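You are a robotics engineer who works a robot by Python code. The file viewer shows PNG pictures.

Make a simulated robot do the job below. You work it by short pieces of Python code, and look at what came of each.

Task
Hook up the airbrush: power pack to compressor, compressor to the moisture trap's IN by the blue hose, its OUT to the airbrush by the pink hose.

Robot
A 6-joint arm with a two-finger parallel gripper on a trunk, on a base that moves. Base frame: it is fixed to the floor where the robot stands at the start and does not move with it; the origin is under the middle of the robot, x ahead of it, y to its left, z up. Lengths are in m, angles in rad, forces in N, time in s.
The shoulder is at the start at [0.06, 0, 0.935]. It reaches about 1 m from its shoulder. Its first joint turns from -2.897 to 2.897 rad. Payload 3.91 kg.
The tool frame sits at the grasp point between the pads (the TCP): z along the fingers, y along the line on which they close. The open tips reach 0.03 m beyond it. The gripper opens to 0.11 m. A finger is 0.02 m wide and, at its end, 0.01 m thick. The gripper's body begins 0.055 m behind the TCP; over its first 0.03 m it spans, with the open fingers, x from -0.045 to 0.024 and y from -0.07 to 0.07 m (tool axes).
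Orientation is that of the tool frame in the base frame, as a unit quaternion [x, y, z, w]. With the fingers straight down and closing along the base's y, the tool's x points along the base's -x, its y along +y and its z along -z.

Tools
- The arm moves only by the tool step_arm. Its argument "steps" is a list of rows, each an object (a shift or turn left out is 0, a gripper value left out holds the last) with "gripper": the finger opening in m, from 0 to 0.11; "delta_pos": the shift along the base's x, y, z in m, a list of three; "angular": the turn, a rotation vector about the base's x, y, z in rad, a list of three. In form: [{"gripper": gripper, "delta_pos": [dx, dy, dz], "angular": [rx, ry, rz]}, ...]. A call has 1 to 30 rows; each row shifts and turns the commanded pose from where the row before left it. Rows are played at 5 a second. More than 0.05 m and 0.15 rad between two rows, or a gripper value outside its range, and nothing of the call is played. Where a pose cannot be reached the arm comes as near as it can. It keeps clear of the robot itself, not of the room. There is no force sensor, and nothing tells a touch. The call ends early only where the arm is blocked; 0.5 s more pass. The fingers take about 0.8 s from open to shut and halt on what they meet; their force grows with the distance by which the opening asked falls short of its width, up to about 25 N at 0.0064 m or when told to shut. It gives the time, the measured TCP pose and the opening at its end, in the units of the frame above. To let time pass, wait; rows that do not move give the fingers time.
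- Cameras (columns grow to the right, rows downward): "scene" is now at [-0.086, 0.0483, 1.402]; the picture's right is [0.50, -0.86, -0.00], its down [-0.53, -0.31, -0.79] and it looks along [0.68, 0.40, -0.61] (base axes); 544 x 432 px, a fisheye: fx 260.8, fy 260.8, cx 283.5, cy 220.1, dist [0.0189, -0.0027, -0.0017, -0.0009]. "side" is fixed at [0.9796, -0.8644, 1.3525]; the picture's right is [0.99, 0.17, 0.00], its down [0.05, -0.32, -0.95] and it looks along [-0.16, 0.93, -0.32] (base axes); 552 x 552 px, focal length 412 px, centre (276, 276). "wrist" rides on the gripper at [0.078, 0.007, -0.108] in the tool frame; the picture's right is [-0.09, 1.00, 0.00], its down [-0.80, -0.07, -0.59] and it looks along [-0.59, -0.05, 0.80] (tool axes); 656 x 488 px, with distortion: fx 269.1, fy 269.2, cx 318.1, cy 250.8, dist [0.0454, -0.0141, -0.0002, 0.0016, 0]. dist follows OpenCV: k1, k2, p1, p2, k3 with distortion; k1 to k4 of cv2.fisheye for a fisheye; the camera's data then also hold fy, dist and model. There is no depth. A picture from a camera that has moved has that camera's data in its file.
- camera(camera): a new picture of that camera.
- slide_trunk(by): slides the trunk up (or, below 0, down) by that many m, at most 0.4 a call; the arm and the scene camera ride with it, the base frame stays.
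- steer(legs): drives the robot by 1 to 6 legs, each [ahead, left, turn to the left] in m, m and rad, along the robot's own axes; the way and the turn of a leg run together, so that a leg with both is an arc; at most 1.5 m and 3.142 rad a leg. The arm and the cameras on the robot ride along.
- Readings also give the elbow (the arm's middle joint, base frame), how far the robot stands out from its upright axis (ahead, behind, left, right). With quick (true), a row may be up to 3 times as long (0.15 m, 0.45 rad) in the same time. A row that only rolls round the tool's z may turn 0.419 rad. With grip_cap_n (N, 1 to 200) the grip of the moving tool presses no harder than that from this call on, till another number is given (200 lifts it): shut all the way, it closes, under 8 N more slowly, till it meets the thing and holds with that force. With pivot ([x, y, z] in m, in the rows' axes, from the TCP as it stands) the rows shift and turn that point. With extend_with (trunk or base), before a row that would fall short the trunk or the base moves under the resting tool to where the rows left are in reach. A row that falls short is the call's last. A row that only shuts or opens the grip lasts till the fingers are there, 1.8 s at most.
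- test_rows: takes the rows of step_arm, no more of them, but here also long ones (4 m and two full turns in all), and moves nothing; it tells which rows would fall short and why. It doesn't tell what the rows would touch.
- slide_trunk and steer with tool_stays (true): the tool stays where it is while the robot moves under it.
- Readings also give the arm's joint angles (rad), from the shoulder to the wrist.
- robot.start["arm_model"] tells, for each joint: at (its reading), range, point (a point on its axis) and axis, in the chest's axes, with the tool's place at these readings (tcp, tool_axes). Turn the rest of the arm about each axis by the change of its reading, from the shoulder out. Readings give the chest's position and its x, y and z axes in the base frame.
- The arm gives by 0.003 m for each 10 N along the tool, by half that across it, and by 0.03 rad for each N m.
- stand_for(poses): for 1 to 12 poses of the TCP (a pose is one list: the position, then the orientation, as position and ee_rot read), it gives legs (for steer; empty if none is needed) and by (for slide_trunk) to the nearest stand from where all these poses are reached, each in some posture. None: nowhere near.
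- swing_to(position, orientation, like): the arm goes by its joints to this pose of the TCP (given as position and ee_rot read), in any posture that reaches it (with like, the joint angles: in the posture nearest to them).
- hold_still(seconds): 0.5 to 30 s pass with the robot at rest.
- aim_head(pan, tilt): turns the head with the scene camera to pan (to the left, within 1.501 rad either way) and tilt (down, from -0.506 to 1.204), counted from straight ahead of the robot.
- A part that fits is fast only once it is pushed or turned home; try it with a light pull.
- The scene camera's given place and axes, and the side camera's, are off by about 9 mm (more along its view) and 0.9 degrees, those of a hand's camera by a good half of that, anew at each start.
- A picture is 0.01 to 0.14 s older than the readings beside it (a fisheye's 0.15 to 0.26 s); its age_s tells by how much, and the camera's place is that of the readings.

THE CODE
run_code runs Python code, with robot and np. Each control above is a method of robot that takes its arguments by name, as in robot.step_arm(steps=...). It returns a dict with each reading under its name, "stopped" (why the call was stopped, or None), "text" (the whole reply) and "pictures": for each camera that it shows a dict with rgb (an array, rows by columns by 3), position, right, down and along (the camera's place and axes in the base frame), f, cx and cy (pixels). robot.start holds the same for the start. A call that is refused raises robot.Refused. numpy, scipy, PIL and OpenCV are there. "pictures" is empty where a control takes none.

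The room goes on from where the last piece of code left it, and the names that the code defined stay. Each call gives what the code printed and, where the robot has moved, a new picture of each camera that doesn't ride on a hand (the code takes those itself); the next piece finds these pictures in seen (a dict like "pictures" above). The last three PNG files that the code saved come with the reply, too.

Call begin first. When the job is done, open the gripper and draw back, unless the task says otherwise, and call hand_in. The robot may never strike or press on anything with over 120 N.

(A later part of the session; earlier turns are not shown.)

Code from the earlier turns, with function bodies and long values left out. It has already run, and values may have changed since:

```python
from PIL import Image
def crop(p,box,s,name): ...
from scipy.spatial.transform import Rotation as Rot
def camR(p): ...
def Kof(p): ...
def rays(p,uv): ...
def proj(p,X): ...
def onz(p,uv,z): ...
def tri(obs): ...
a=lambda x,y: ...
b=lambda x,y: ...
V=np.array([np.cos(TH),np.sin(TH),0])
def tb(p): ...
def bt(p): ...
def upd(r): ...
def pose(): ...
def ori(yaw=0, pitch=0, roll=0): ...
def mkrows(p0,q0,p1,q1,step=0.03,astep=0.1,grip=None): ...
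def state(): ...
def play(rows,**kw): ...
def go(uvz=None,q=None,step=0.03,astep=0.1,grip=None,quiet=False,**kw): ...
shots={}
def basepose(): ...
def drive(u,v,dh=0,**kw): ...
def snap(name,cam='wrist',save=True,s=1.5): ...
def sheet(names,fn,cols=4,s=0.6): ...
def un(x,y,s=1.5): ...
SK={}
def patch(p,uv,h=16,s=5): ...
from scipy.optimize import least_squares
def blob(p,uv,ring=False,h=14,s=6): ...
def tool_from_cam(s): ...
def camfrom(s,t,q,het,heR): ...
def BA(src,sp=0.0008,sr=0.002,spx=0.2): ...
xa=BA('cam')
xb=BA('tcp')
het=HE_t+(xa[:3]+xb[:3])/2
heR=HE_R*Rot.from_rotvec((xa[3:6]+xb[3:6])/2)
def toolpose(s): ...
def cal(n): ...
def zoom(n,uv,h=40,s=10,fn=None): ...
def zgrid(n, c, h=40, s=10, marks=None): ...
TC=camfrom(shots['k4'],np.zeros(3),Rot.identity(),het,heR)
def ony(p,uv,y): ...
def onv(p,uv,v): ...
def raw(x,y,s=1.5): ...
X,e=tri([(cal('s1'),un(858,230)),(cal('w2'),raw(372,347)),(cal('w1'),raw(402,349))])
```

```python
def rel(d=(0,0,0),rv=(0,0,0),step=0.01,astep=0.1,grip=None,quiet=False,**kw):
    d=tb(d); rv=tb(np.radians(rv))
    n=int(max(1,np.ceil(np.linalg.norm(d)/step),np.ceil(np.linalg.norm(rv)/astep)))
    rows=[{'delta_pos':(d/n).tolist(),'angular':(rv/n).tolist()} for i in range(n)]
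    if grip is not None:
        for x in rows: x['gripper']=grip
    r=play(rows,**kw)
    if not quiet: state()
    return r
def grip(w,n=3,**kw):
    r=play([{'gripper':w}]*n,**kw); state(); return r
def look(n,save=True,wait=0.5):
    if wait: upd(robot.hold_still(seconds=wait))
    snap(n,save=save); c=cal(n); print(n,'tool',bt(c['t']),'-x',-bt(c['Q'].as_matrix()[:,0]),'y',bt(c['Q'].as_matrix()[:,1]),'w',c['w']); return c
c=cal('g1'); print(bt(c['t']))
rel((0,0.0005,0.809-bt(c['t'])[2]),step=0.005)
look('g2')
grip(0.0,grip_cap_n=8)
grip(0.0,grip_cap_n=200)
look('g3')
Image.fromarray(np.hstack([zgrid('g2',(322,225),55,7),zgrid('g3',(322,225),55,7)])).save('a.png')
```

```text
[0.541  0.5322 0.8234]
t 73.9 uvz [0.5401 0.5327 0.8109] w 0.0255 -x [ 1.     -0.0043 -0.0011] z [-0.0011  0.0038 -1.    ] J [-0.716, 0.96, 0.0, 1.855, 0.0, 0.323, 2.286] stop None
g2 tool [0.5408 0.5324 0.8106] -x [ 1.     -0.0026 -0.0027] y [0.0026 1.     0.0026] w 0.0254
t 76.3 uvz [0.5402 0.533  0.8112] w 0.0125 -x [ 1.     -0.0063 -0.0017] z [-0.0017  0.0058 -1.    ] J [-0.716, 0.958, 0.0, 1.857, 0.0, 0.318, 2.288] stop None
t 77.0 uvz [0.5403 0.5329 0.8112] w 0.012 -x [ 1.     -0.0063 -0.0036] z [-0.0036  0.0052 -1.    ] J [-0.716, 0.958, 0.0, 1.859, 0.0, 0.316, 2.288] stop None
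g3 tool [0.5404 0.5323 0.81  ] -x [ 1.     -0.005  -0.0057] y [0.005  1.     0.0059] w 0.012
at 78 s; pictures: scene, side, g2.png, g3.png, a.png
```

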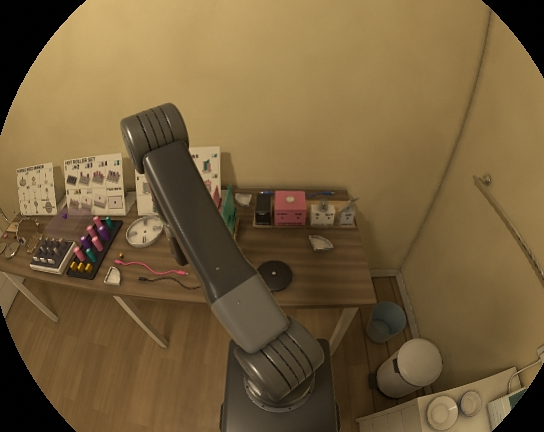

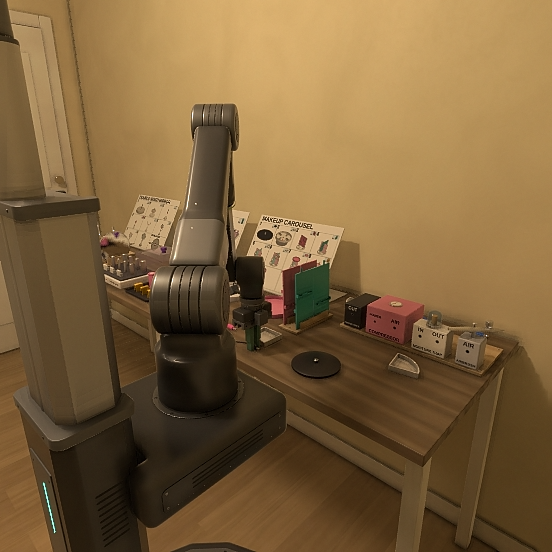

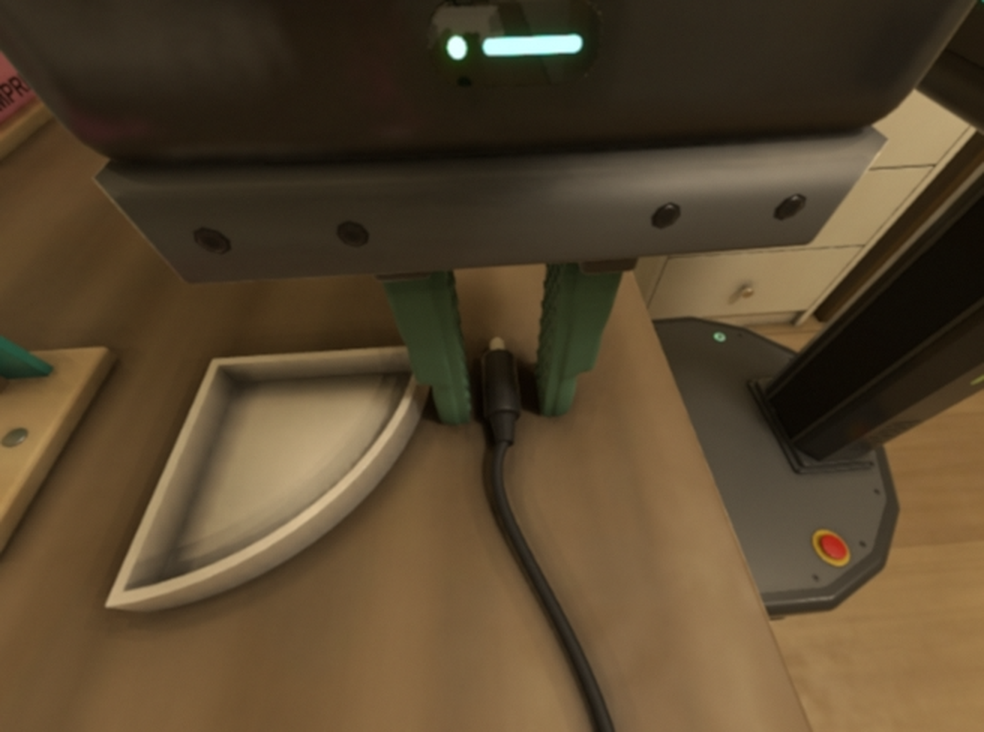

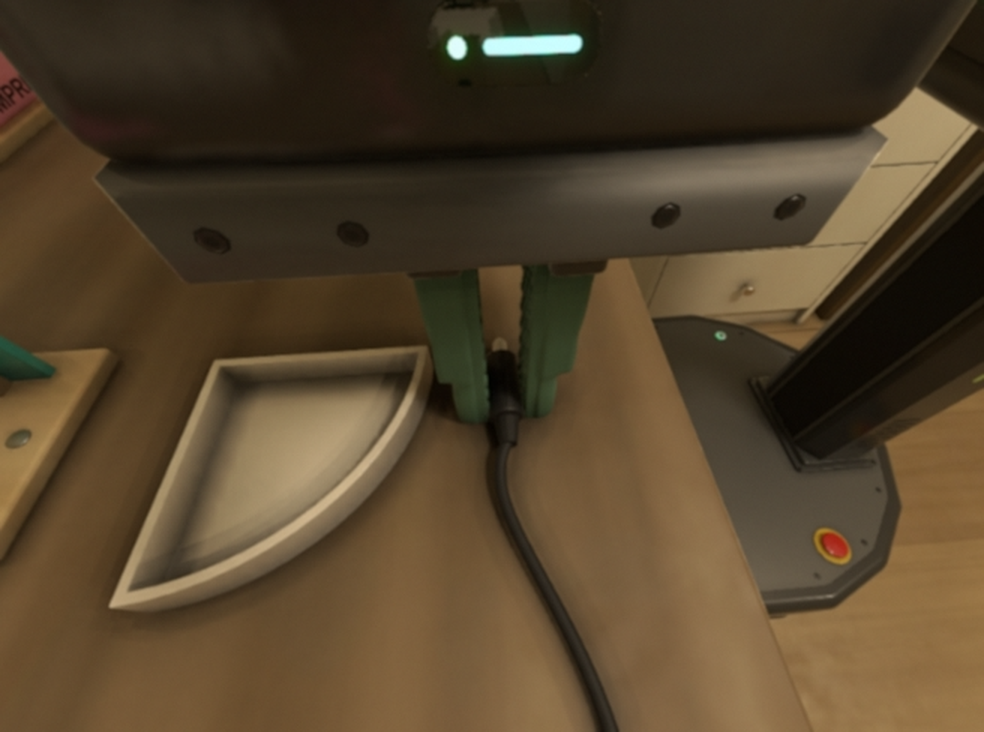

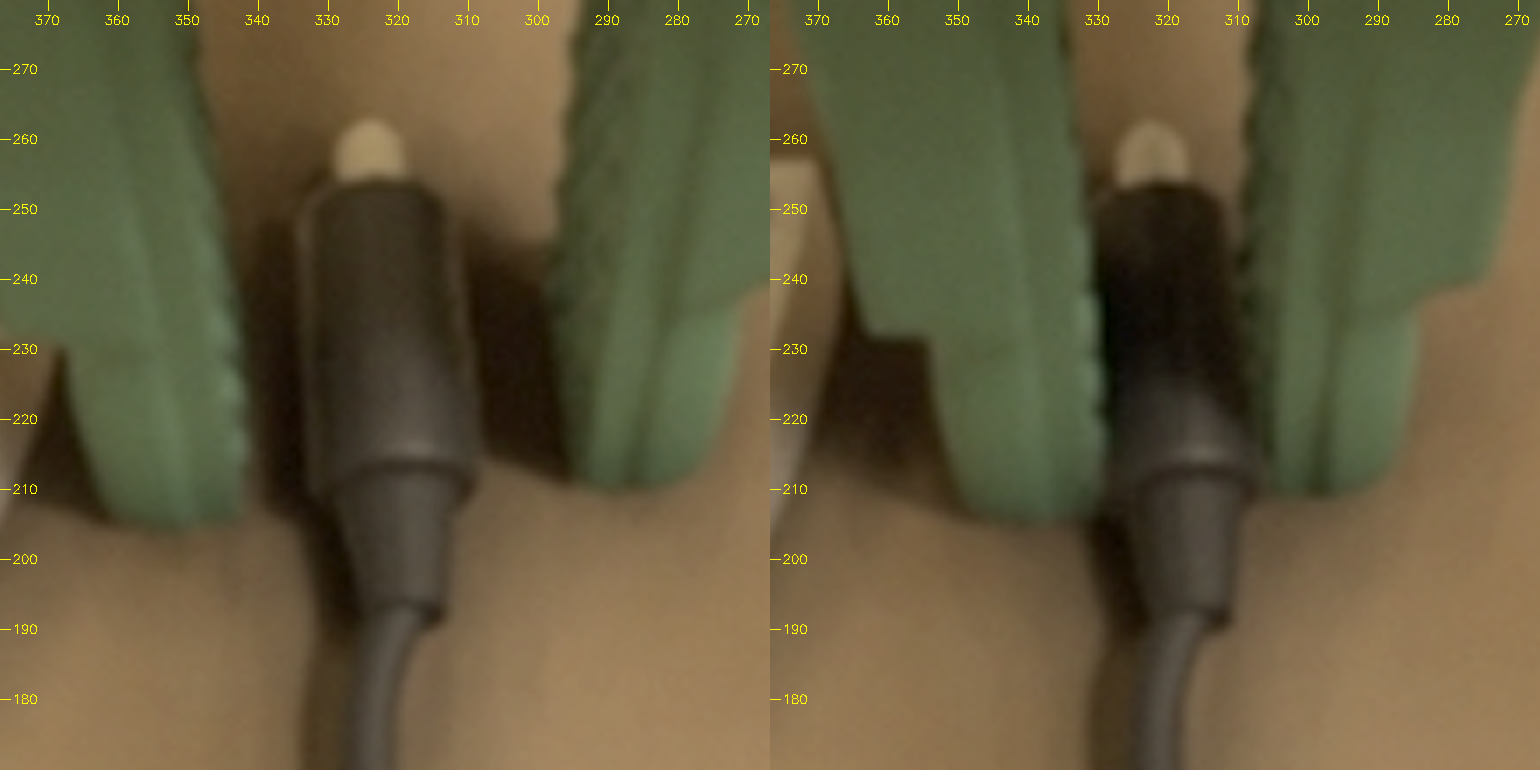

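```python
print(onz(TC,[(322.2,257.5)],0.0245),onz(TC,[(322.2,257.5)],0.0255))
rel((0,0,0.03),step=0.01)
rel((-0.05,-0.01,0.12),step=0.02)
look('g4')
rel((-0.03,0,0.2),step=0.02)
look('g5')
```

```text
[[-0.0219 -0.0005  0.0245]] [[-0.0227 -0.0005  0.0255]]
t 78.5 uvz [0.54   0.5333 0.8395] w 0.012 -x [ 1.     -0.0063 -0.0017] z [-0.0017  0.0058 -1.    ] J [-0.714, 0.88, 0.0, 1.871, -0.002, 0.382, 2.286] stop None
t 80.5 uvz [0.4875 0.5232 0.9603] w 0.012 -x [ 1.     -0.0063 -0.0017] z [-0.0017  0.0058 -1.    ] J [-0.826, 0.614, 0.0, 1.785, -0.002, 0.735, 2.398] stop None
g4 tool [0.4877 0.5234 0.9601] -x [ 1.     -0.0049 -0.0032] y [0.0049 1.     0.0064] w 0.012
t 83.8 uvz [0.4591 0.5222 1.1612] w 0.012 -x [ 1.     -0.0063 -0.0017] z [-0.0017  0.0058 -1.    ] J [-0.873, 0.34, 0.0, 1.492, -0.002, 1.302, 2.445] stop None
g5 tool [0.4588 0.5217 1.1601] -x [ 1.     -0.0045 -0.0039] y [0.0045 1.     0.0055] w 0.012
at 84 s; pictures: scene, side, g4.png, g5.png
```

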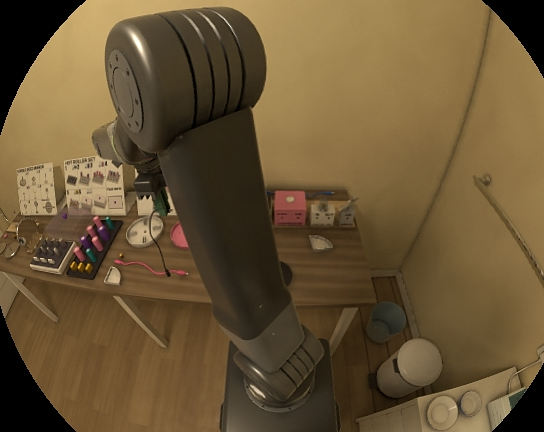

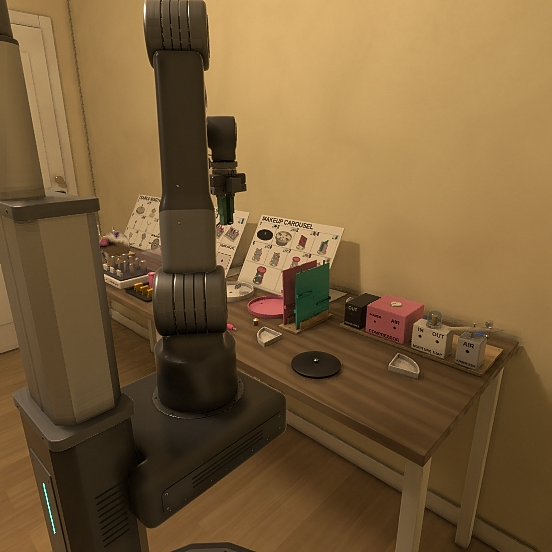

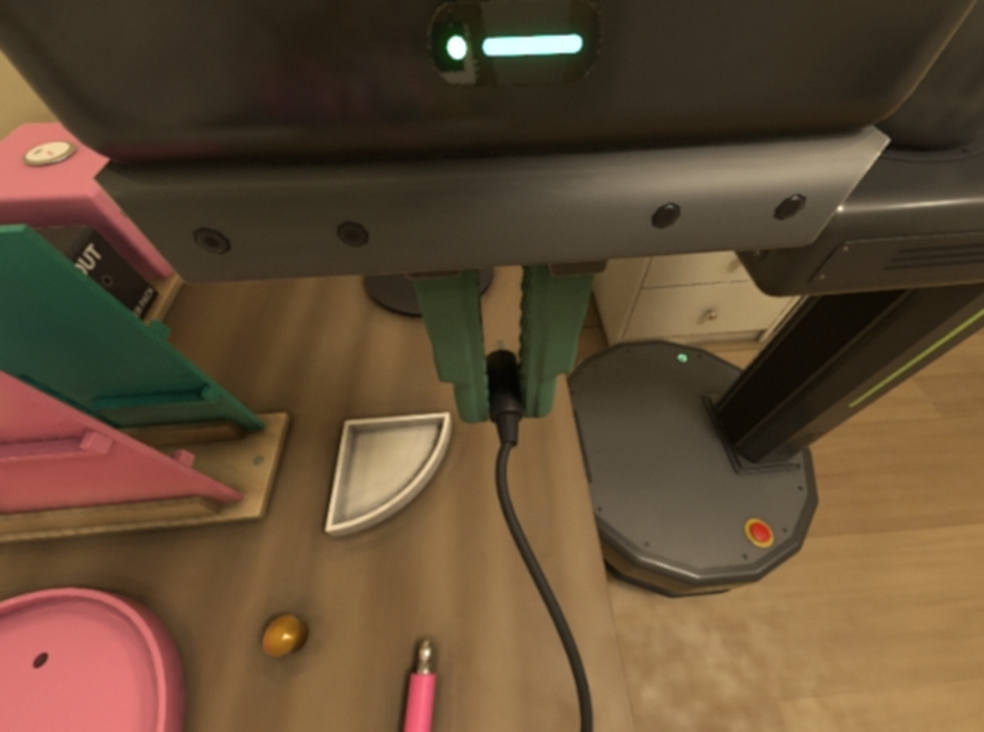

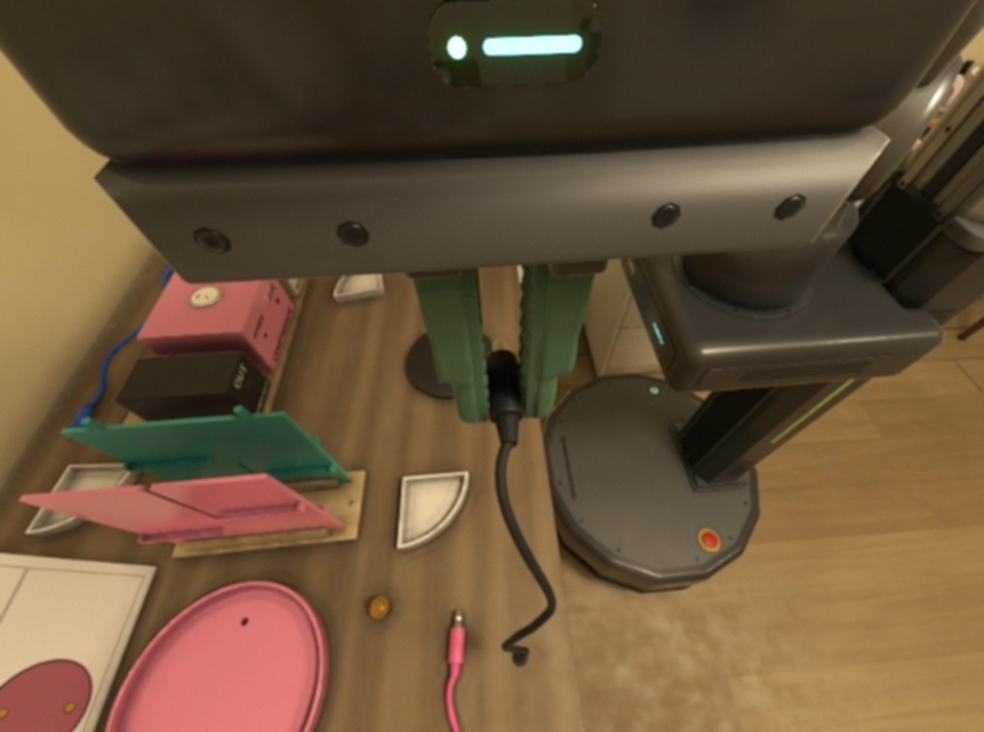

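```python
go([0.70,0.58,1.17],ori(-45,0),step=0.025,astep=0.08)
go([0.83,0.66,1.16],ori(25,0),step=0.02,astep=0.08)
look('g6',wait=1.5)
```

```text
t 88.4 uvz [0.7007 0.5792 1.1705] w 0.012 -x [ 0.7066  0.7076 -0.0066] z [-0.0009 -0.0084 -1.    ] J [-0.291, 0.232, 0.0, 1.597, 0.003, 1.319, 1.072] stop None
t 92.2 uvz [0.8288 0.6617 1.157 ] w 0.012 -x [-0.4213  0.9069 -0.0017] z [-0.003  -0.0033 -1.    ] J [0.033, 0.431, 0.0, 1.377, 0.003, 1.333, -0.473] stop None
g6 tool [0.8294 0.6626 1.1575] -x [-0.4286  0.9035 -0.0011] y [-0.9035 -0.4286  0.0051] w 0.012
at 94 s; pictures: scene, side, g6.png
```

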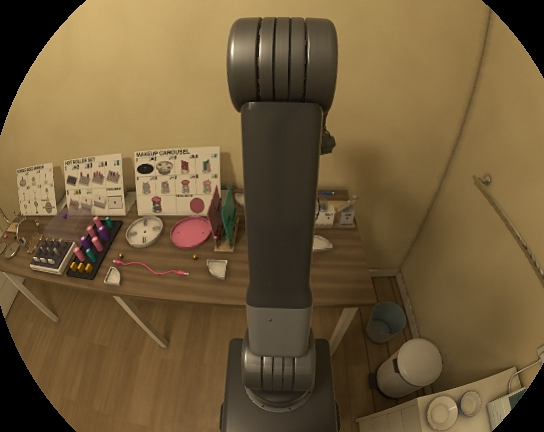

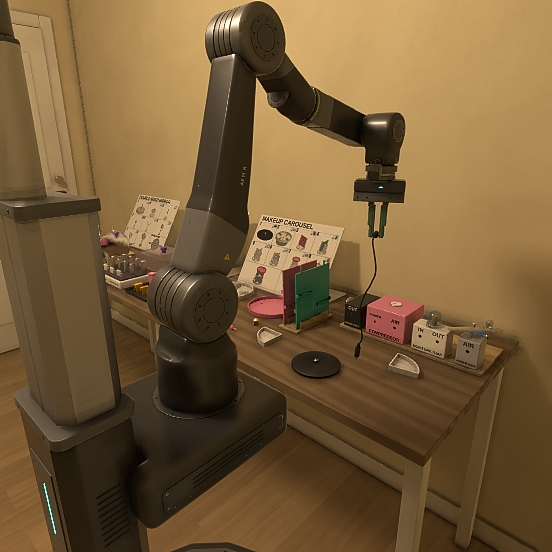

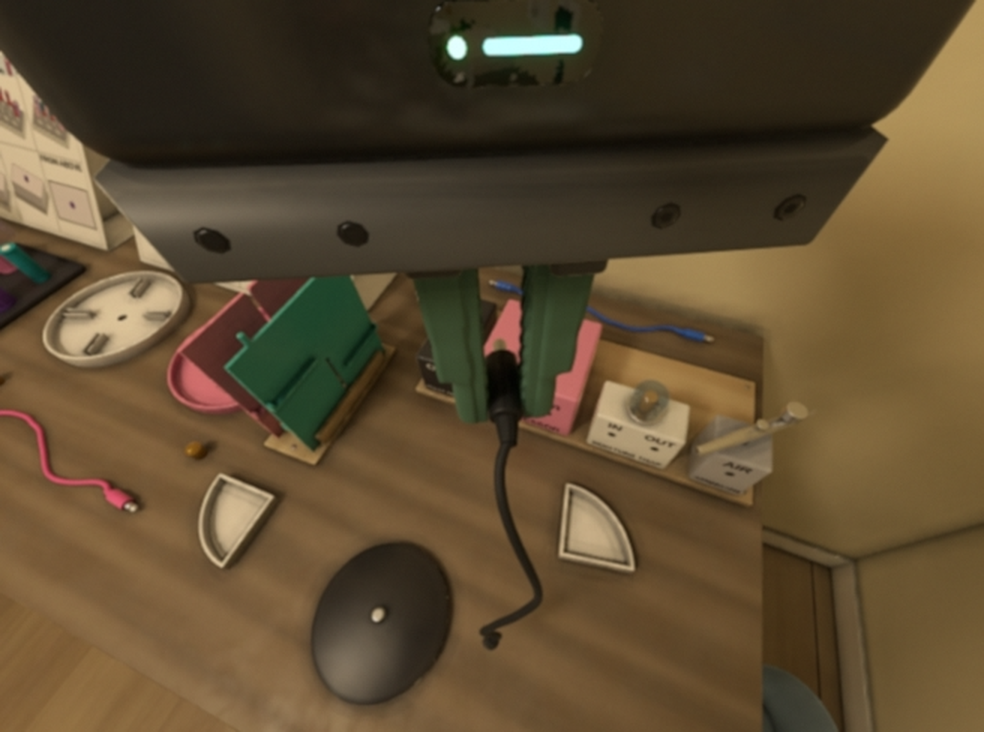

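```python
X,e=tri([(cal('g6'),un(490,643)),(seen['side'],(356,357))]); print(bt(X),e)
print('disk',bt(onz(cal('g6'),[un(380,613),un(451,600),un(400,544),un(365,702),un(313,640)],0.79)))
print('tray',bt(onz(cal('g6'),[un(567,484),un(560,556),un(634,570)],0.796)))
rel((0.02,0,-0.06),step=0.015)
rel((-0.04,0.04,-0.08),step=0.015)
look('g7')
```

```text
[0.8383 0.5908 0.8439] [array([ 1.8, -0.4]), array([0.9, 0.1])]
disk [[0.728  0.5779 0.79  ]
 [0.7889 0.6109 0.79  ]
 [0.7158 0.6387 0.79  ]
 [0.7498 0.5171 0.79  ]
 [0.6797 0.5387 0.79  ]]
tray [[0.8681 0.7596 0.796 ]
 [0.8803 0.6845 0.796 ]
 [0.9544 0.6984 0.796 ]]
t 98.1 uvz [0.8482 0.6608 1.0993] w 0.012 -x [-0.429   0.9033 -0.0019] z [-0.0055 -0.0047 -1.    ] J [0.073, 0.492, 0.0, 1.468, 0.005, 1.183, -0.522] stop None
t 100.0 uvz [0.8058 0.7007 1.0185] w 0.012 -x [-0.429   0.9033 -0.0019] z [-0.0055 -0.0047 -1.    ] J [-0.016, 0.665, 0.0, 1.452, 0.005, 1.026, -0.435] stop None
g7 tool [0.8059 0.7003 1.0178] -x [-0.4298  0.9029 -0.0016] y [-0.9029 -0.4298  0.0044] w 0.012
at 100 s; pictures: scene, side, g7.png
```

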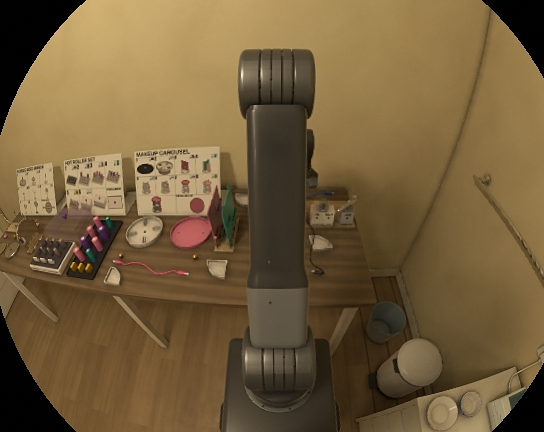

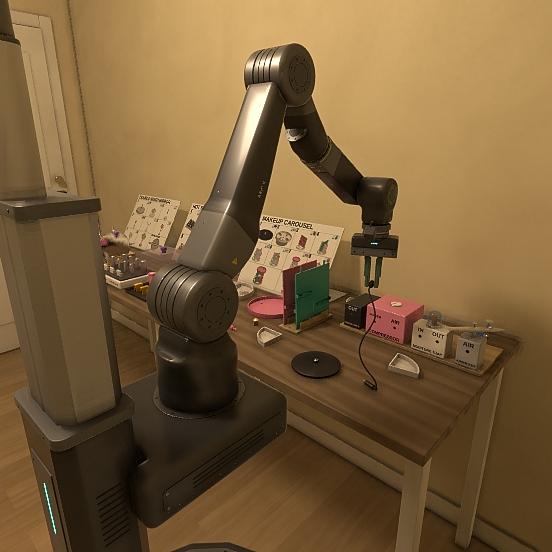

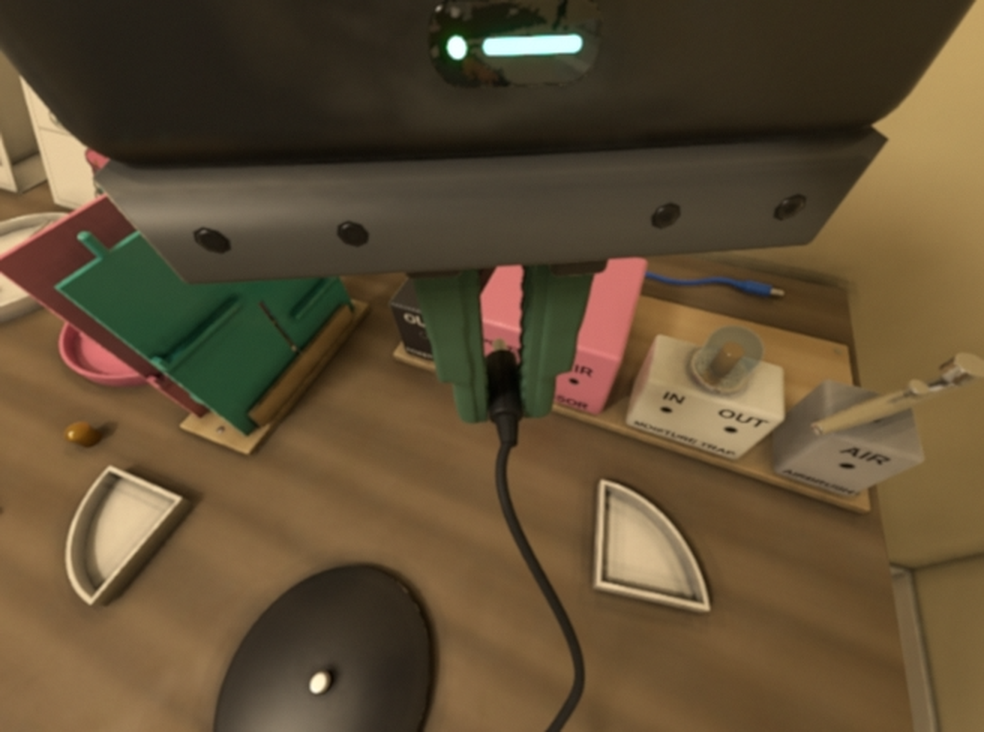

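```python
SKT={k:(xa[6:24].reshape(6,3)[i]+xb[6:24].reshape(6,3)[i])/2 for i,k in enumerate(SK)}
print({k:bt(v) for k,v in SKT.items()})
YAW=-0.7
go([0.72,0.76,0.91],ori(8,0),step=0.015,astep=0.05)
go([0.681,0.775,0.862],ori(YAW,0),step=0.012,astep=0.05)
c=look('i1')
def fix(c,uvz,q,**kw):
    d=np.array(uvz)-bt(c['t']); rv=np.degrees(bt((q*c['Q'].inv()).as_rotvec())); print('fix',d,rv); return rel(d,rv,**kw)
fix(c,[0.681,0.785,0.861],ori(YAW,0),step=0.005)
c=look('i2')
Image.fromarray(np.hstack([zgrid('i1',(322,265),40,9,proj(cal('i1'),SKT['pp'])),zgrid('i2',(322,265),40,9,proj(cal('i2'),SKT['pp']))])).save('a.png')
```

```text
{'pp': array([0.6812, 0.8206, 0.8363]), 'pw': array([0.7591, 0.8197, 0.8361]), 'air': array([0.8232, 0.8189, 0.836 ]), 'in': array([0.8994, 0.8178, 0.8359]), 'out': array([0.9476, 0.8172, 0.8357]), 'ab': array([1.0259, 0.8163, 0.8356])}
t 105.6 uvz [0.7223 0.7615 0.909 ] w 0.012 -x [-0.1355  0.9908  0.0074] z [ 0.006   0.0083 -0.9999] J [-0.168, 0.932, 0.0, 1.321, -0.009, 0.88, 0.03] stop None
t 107.9 uvz [0.6802 0.7735 0.8638] w 0.012 -x [ 0.012   0.9999 -0.0018] z [-0.001  -0.0018 -1.    ] J [-0.23, 1.038, 0.0, 1.262, 0.003, 0.841, 0.234] stop None
i1 tool [0.68   0.7738 0.8633] -x [ 0.01    0.9999 -0.002 ] y [-0.9999  0.01    0.0029] w 0.012
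fix [ 0.001   0.0112 -0.0023] [ 0.1136 -0.1687 -0.1294]
t 109.4 uvz [0.6823 0.7857 0.86  ] w 0.012 -x [ 0.012   0.9999 -0.0035] z [-0.0019 -0.0035 -1.    ] J [-0.222, 1.059, 0.0, 1.218, 0.003, 0.864, 0.225] stop None
i2 tool [0.6824 0.785  0.8597] -x [ 0.0097  0.9999 -0.0028] y [-1.      0.0097  0.0018] w 0.012
at 110 s; pictures: scene, side, i1.png, i2.png, a.png
```

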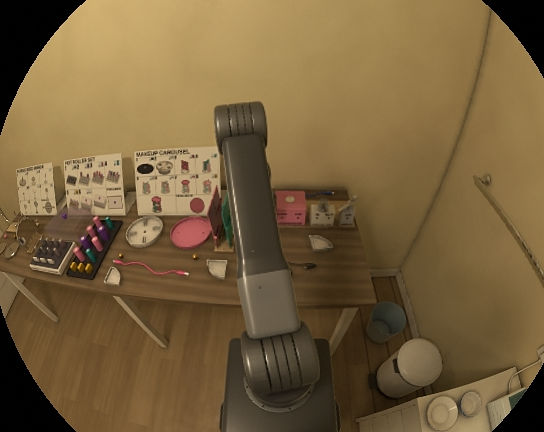

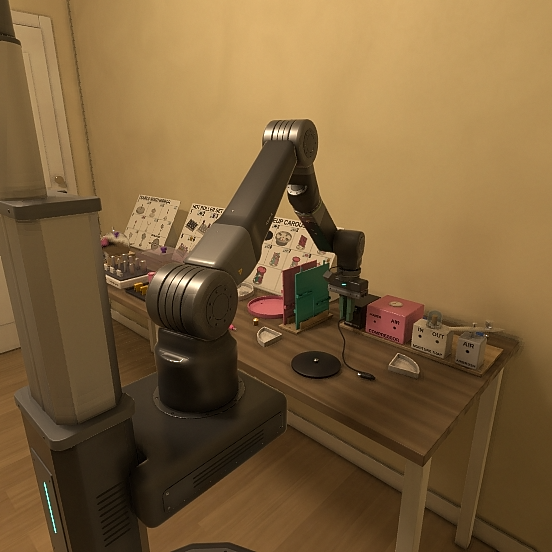

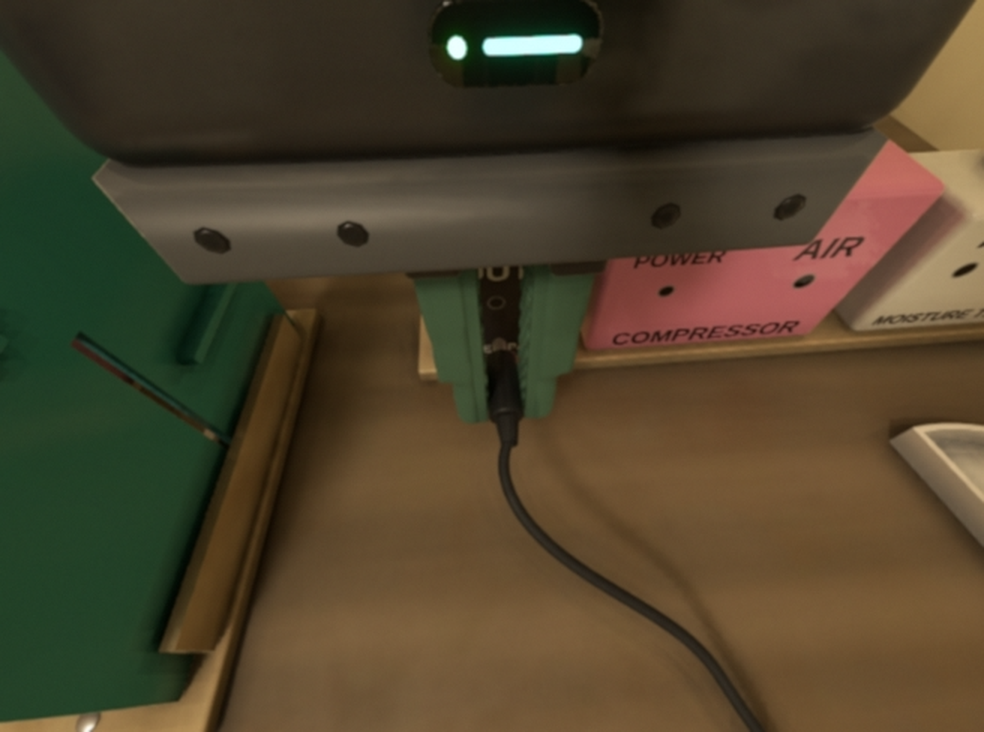

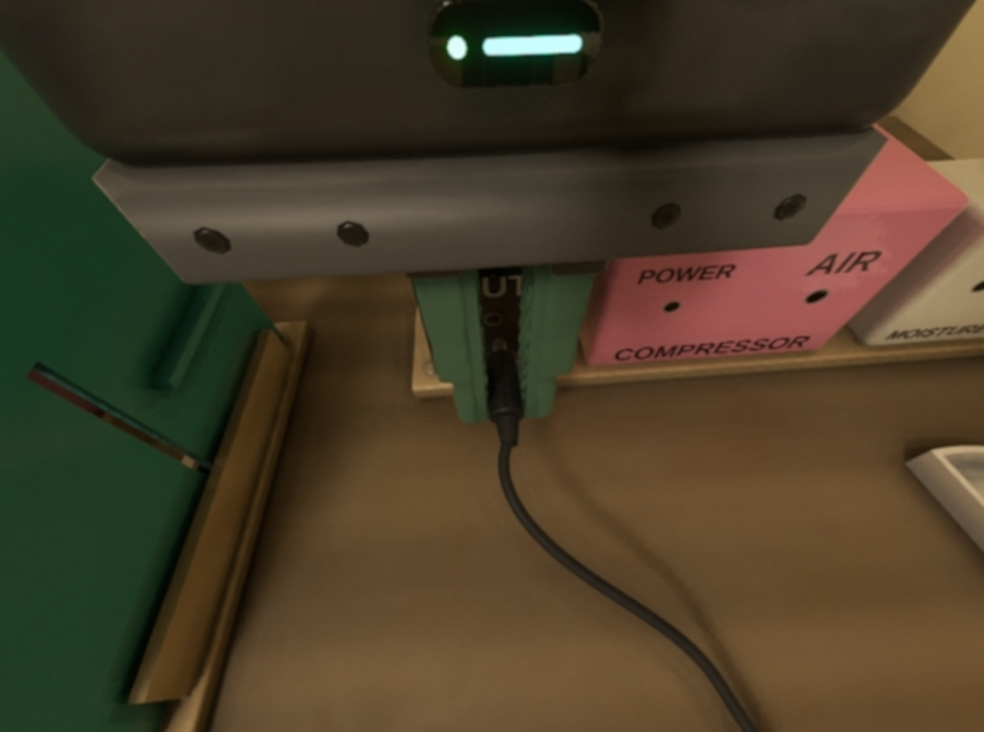

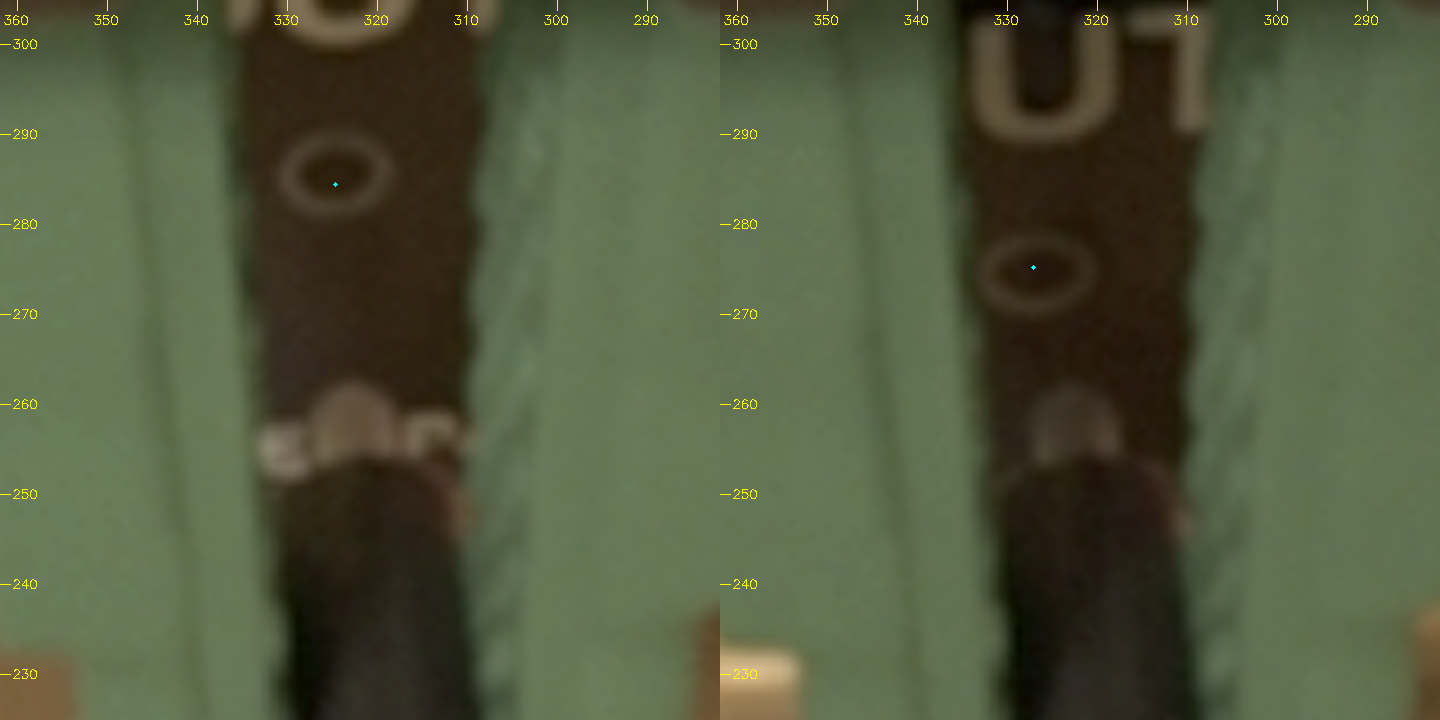

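```python
def pnp(n,keys,manual={}):
    c=cal(n); obs={}
    for k in keys:
        if k in manual: obs[k]=np.array(manual[k]); continue
        uv0=proj(c,SKT[k])[0]; b=blob(c,uv0,k=='pp',h=10 if k=='pp' else 14)
        if b is not None and np.linalg.norm(b[0]-uv0)<4: obs[k]=b[0]
        else: print('miss',k,b,uv0)
    def f(x):
        cc=camfrom(c,c['t']+x[:3],Rot.from_rotvec(x[3:])*c['Q'],het,heR)
        return np.r_[np.concatenate([(proj(cc,SKT[k])[0]-uv)/0.3 for k,uv in obs.items()]),x[:3]/0.0008,x[3:]/0.002]
    o=least_squares(f,np.zeros(6),x_scale=1e-3)
    t=c['t']+o.x[:3]; Q=Rot.from_rotvec(o.x[3:])*c['Q']
    print(' pnp',{k:np.round(v,1) for k,v in obs.items()},'shift',bt(o.x[:3]),'cost',round(o.cost,2))
    return t,Q
def gap(n,key,pin,keys,manual={}):
    t,Q=pnp(n,keys,manual); d=bt(SKT[key]-(t+Q.apply(pin))); print(' socket - pin tip (u,v,z) mm',d*1000); return d
PIN=np.array([-0.0248,-0.0005,0.0247])
d=gap('i1','pp',PIN,['pp','pw','air','in'],{'pp':(324.6,285.8)})
d=gap('i2','pp',PIN,['pp','pw','air'],{'pp':(326.6,274.8)})
rel((d[0],d[1]-0.004,d[2]),step=0.003)
c=look('i3',save=False)
d=gap('i3','pp',PIN,['pw','air'])
Image.fromarray(zgrid('i3',(322,262),30,14,proj(cal('i3'),SKT['pp']))).save('a.png')
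```

```text
pnp {'pp': array([324.6, 285.8]), 'pw': array([211.4, 293.4]), 'air': array([119.6, 299.7]), 'in': array([ 12.1, 307.4])} shift [-0.0001 -0.0004 -0.0006] cost 1.47
 socket - pin tip (u,v,z) mm [ 0.6934 22.4907 -1.6216]
 pnp {'pp': array([326.6, 274.8]), 'pw': array([207.7, 282.9]), 'air': array([111.2, 289.7])} shift [-0.0003  0.0001  0.0004] cost 0.65
 socket - pin tip (u,v,z) mm [-1.6379 10.6698  0.959 ]
t 110.8 uvz [0.6809 0.7934 0.8614] w 0.012 -x [ 0.012   0.9999 -0.0018] z [-0.001  -0.0018 -1.    ] J [-0.222, 1.072, 0.0, 1.189, 0.003, 0.881, 0.223] stop None
i3 tool [0.6814 0.7928 0.861 ] -x [ 0.0111  0.9999 -0.0029] y [-0.9999  0.0111  0.0023] w 0.012
 pnp {'pw': array([202.2, 273.7]), 'air': array([103.3, 280.8])} shift [-0.0004  0.0002 -0.0002] cost 0.33
 socket - pin tip (u,v,z) mm [-0.5479  2.8366  0.2875]
at 111 s; pictures: scene, side, a.png
```

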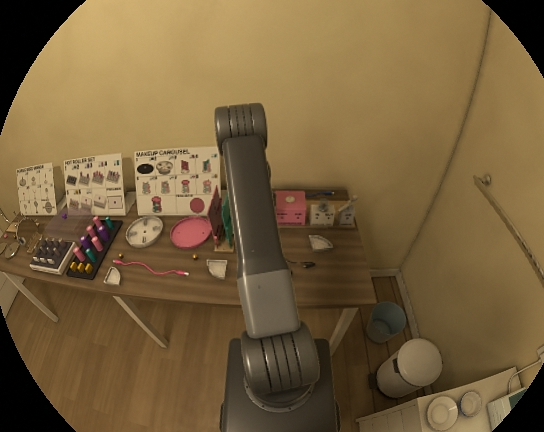

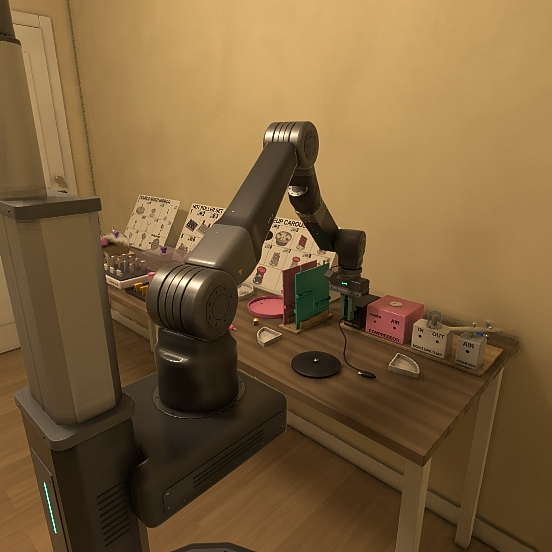

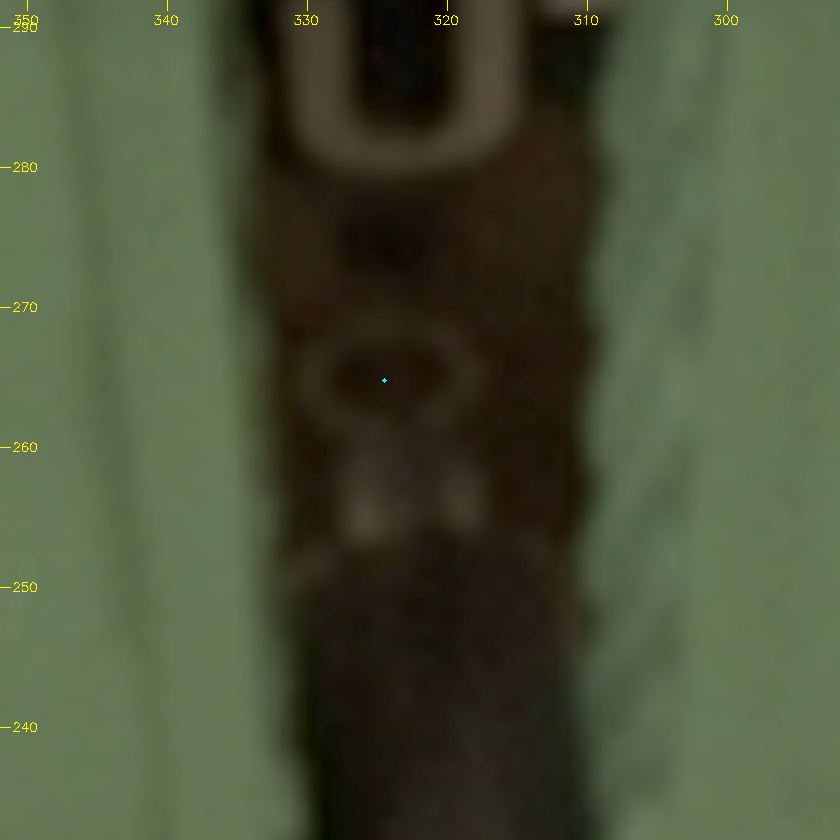

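```python
rel((-0.0004,0.007,0.0002),step=0.002)
c=look('i4',save=False); d=gap('i4','pp',PIN,['pw','air'])
rel((0,0.005,0),step=0.002)
c=look('i5',save=False); d=gap('i5','pp',PIN,['pw','air'])
Image.fromarray(np.hstack([zgrid(n,(322,235),50,6) for n in ['i3','i4','i5']])).save('a.png')
```

```text
t 112.9 uvz [0.6816 0.7991 0.862 ] w 0.012 -x [ 0.012   0.9999 -0.0035] z [-0.0019 -0.0035 -1.    ] J [-0.218, 1.08, 0.0, 1.162, 0.003, 0.902, 0.222] stop None
i4 tool [0.6813 0.7988 0.862 ] -x [ 0.01    0.9999 -0.007 ] y [-0.9999  0.01    0.0031] w 0.012
 pnp {'pw': array([198.9, 266. ]), 'air': array([ 98.1, 273.3])} shift [-0.0004  0.0001 -0.0004] cost 0.38
 socket - pin tip (u,v,z) mm [-0.3146 -2.9461 -0.4445]
t 114.5 uvz [0.6814 0.8023 0.8599] w 0.012 -x [ 0.0075  0.9999 -0.0152] z [-0.0015 -0.0152 -0.9999] J [-0.216, 1.091, 0.0, 1.143, 0.007, 0.918, 0.216] stop None
i5 tool [0.6809 0.8018 0.8593] -x [ 0.0106  0.9999 -0.0135] y [-0.9999  0.0106  0.0018] w 0.012
 pnp {'pw': array([196., 264.]), 'air': array([ 93.3, 271.5])} shift [-0.      0.0004  0.0003] cost 0.27
 socket - pin tip (u,v,z) mm [-0.4083 -6.1381  1.7334]
at 115 s; pictures: scene, side, a.png
```

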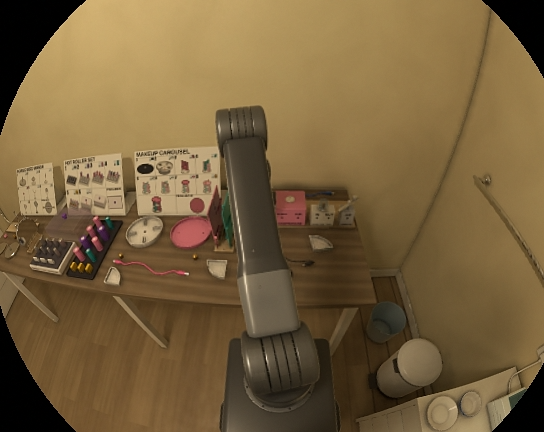

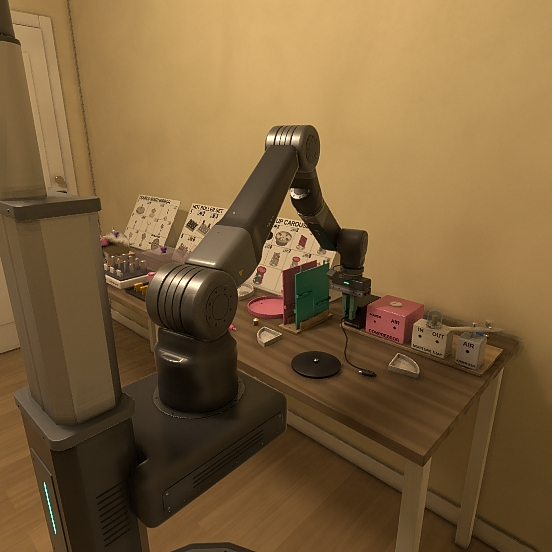

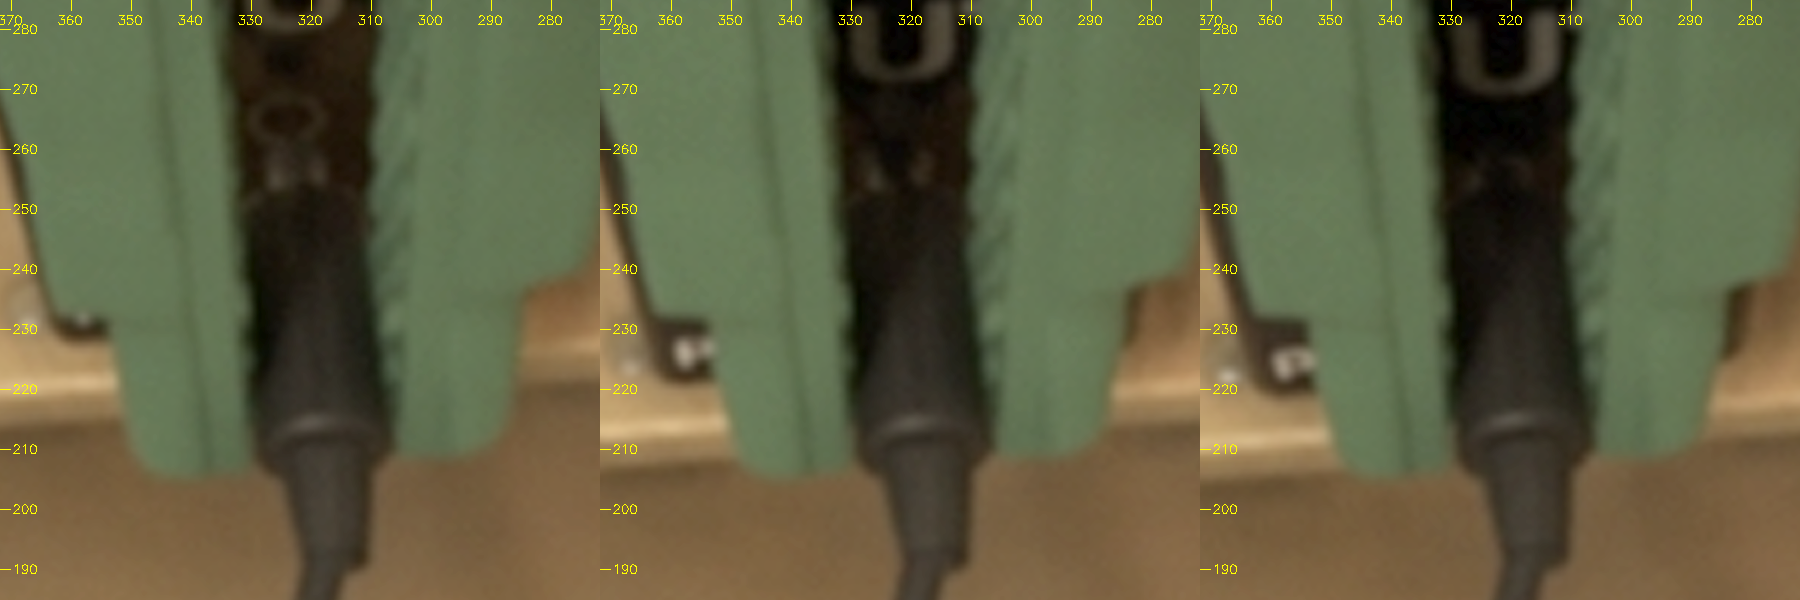

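```python
rel((0,0.004,0),step=0.002)
c=look('i6',save=False); d=gap('i6','pp',PIN,['pw','air'])
rel((0,0.003,0),step=0.0015)
c=look('i7',save=False); d=gap('i7','pp',PIN,['pw','air'])
Image.fromarray(np.hstack([zgrid(n,(322,235),50,6) for n in ['i5','i6','i7']])).save('a.png')
```

```text
t 115.6 uvz [0.6803 0.803  0.8606] w 0.012 -x [ 0.0103  0.9998 -0.0171] z [ 0.002  -0.0171 -0.9999] J [-0.216, 1.098, 0.0, 1.129, 0.005, 0.93, 0.22] stop None
i6 tool [0.681  0.8046 0.8603] -x [ 0.0107  0.9998 -0.0173] y [-0.9999  0.0107  0.0001] w 0.012
 pnp {'pw': array([194.9, 261.9]), 'air': array([ 91.8, 269.4])} shift [-0.0002 -0.0005 -0.0006] cost 0.67
 socket - pin tip (u,v,z) mm [-0.343  -7.8221  1.7393]
t 116.6 uvz [0.6818 0.8079 0.8594] w 0.012 -x [ 0.0103  0.9998 -0.0152] z [-0.0015 -0.0152 -0.9999] J [-0.215, 1.103, 0.0, 1.117, 0.005, 0.935, 0.218] stop None
i7 tool [0.6813 0.8081 0.859 ] -x [ 0.0102  0.9998 -0.0153] y [-0.9999  0.0102  0.0022] w 0.012
 pnp {'pw': array([192.6, 257.2]), 'air': array([ 88. , 264.8])} shift [-0.0002 -0.0003  0.0003] cost 0.48
 socket - pin tip (u,v,z) mm [ -0.5963 -11.6461   2.023 ]
at 117 s; pictures: scene, side, a.png
```

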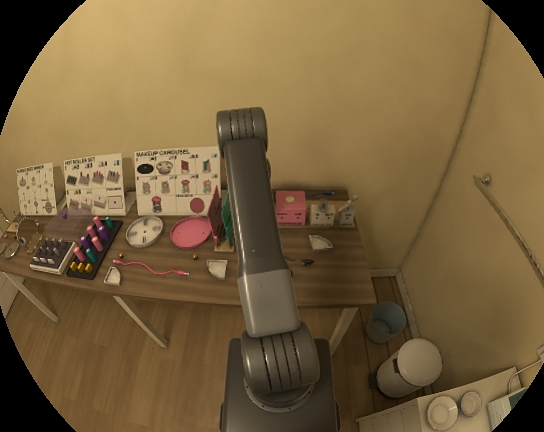

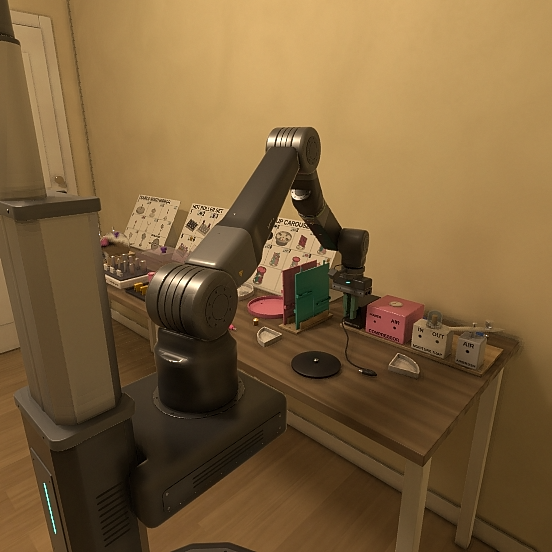

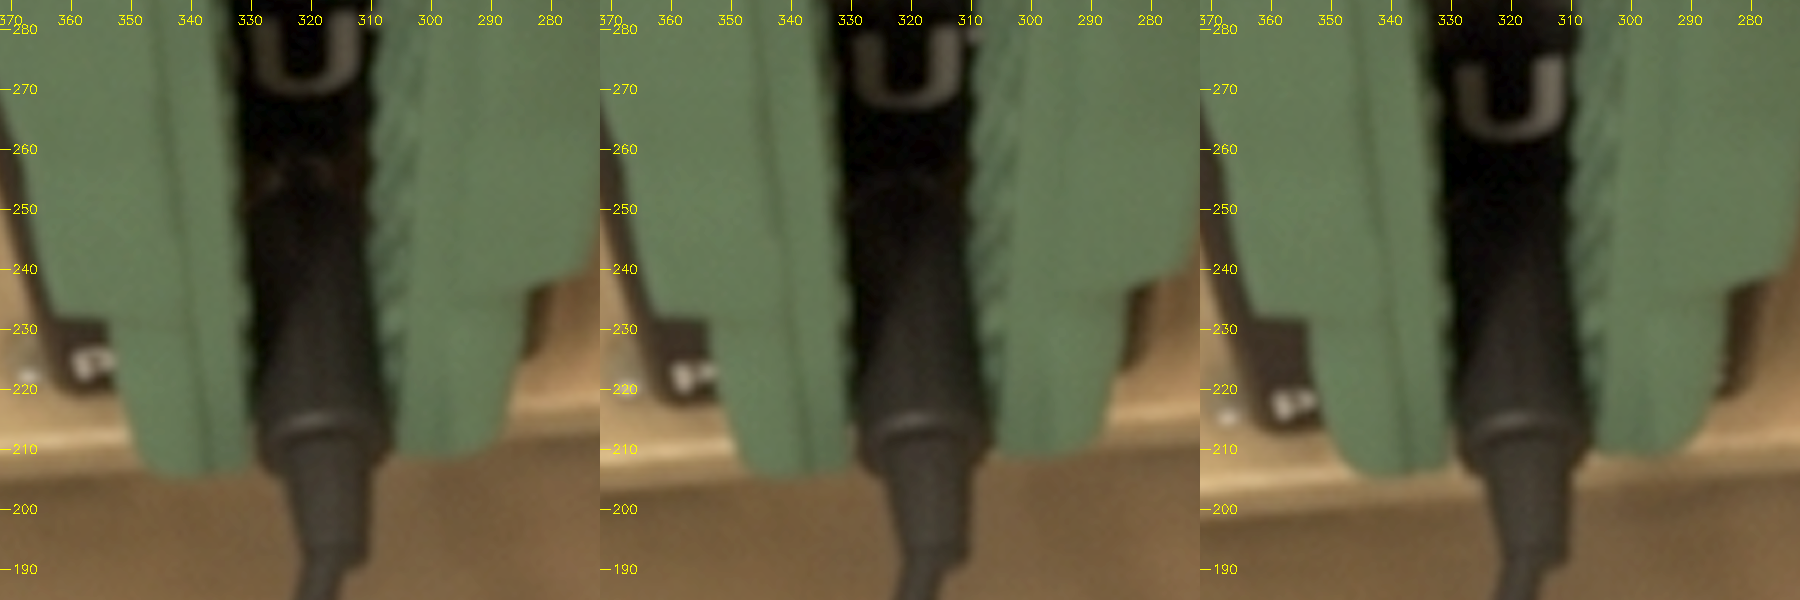

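```python
rel((0,0.003,0),step=0.0015)
c=look('i8',save=False); d=gap('i8','pp',PIN,['pw','air'])
Image.fromarray(np.hstack([zgrid(n,(322,235),50,6) for n in ['i7','i8']])).save('a.png')
```

```text
t 117.7 uvz [0.6817 0.8084 0.8595] w 0.012 -x [ 0.012   0.9997 -0.0233] z [ 0.0009 -0.0233 -0.9997] J [-0.216, 1.108, 0.0, 1.107, 0.005, 0.948, 0.22] stop None
i8 tool [0.6815 0.8085 0.8593] -x [ 0.0123  0.9996 -0.0235] y [-0.9999  0.0123 -0.0005] w 0.012
 pnp {'pw': array([192.5, 256.8]), 'air': array([ 88.2, 264.4])} shift [-0.0005 -0.0002  0.0001] cost 0.46
 socket - pin tip (u,v,z) mm [ -0.5873 -11.9872   2.1666]
at 118 s; pictures: scene, side, a.png
```

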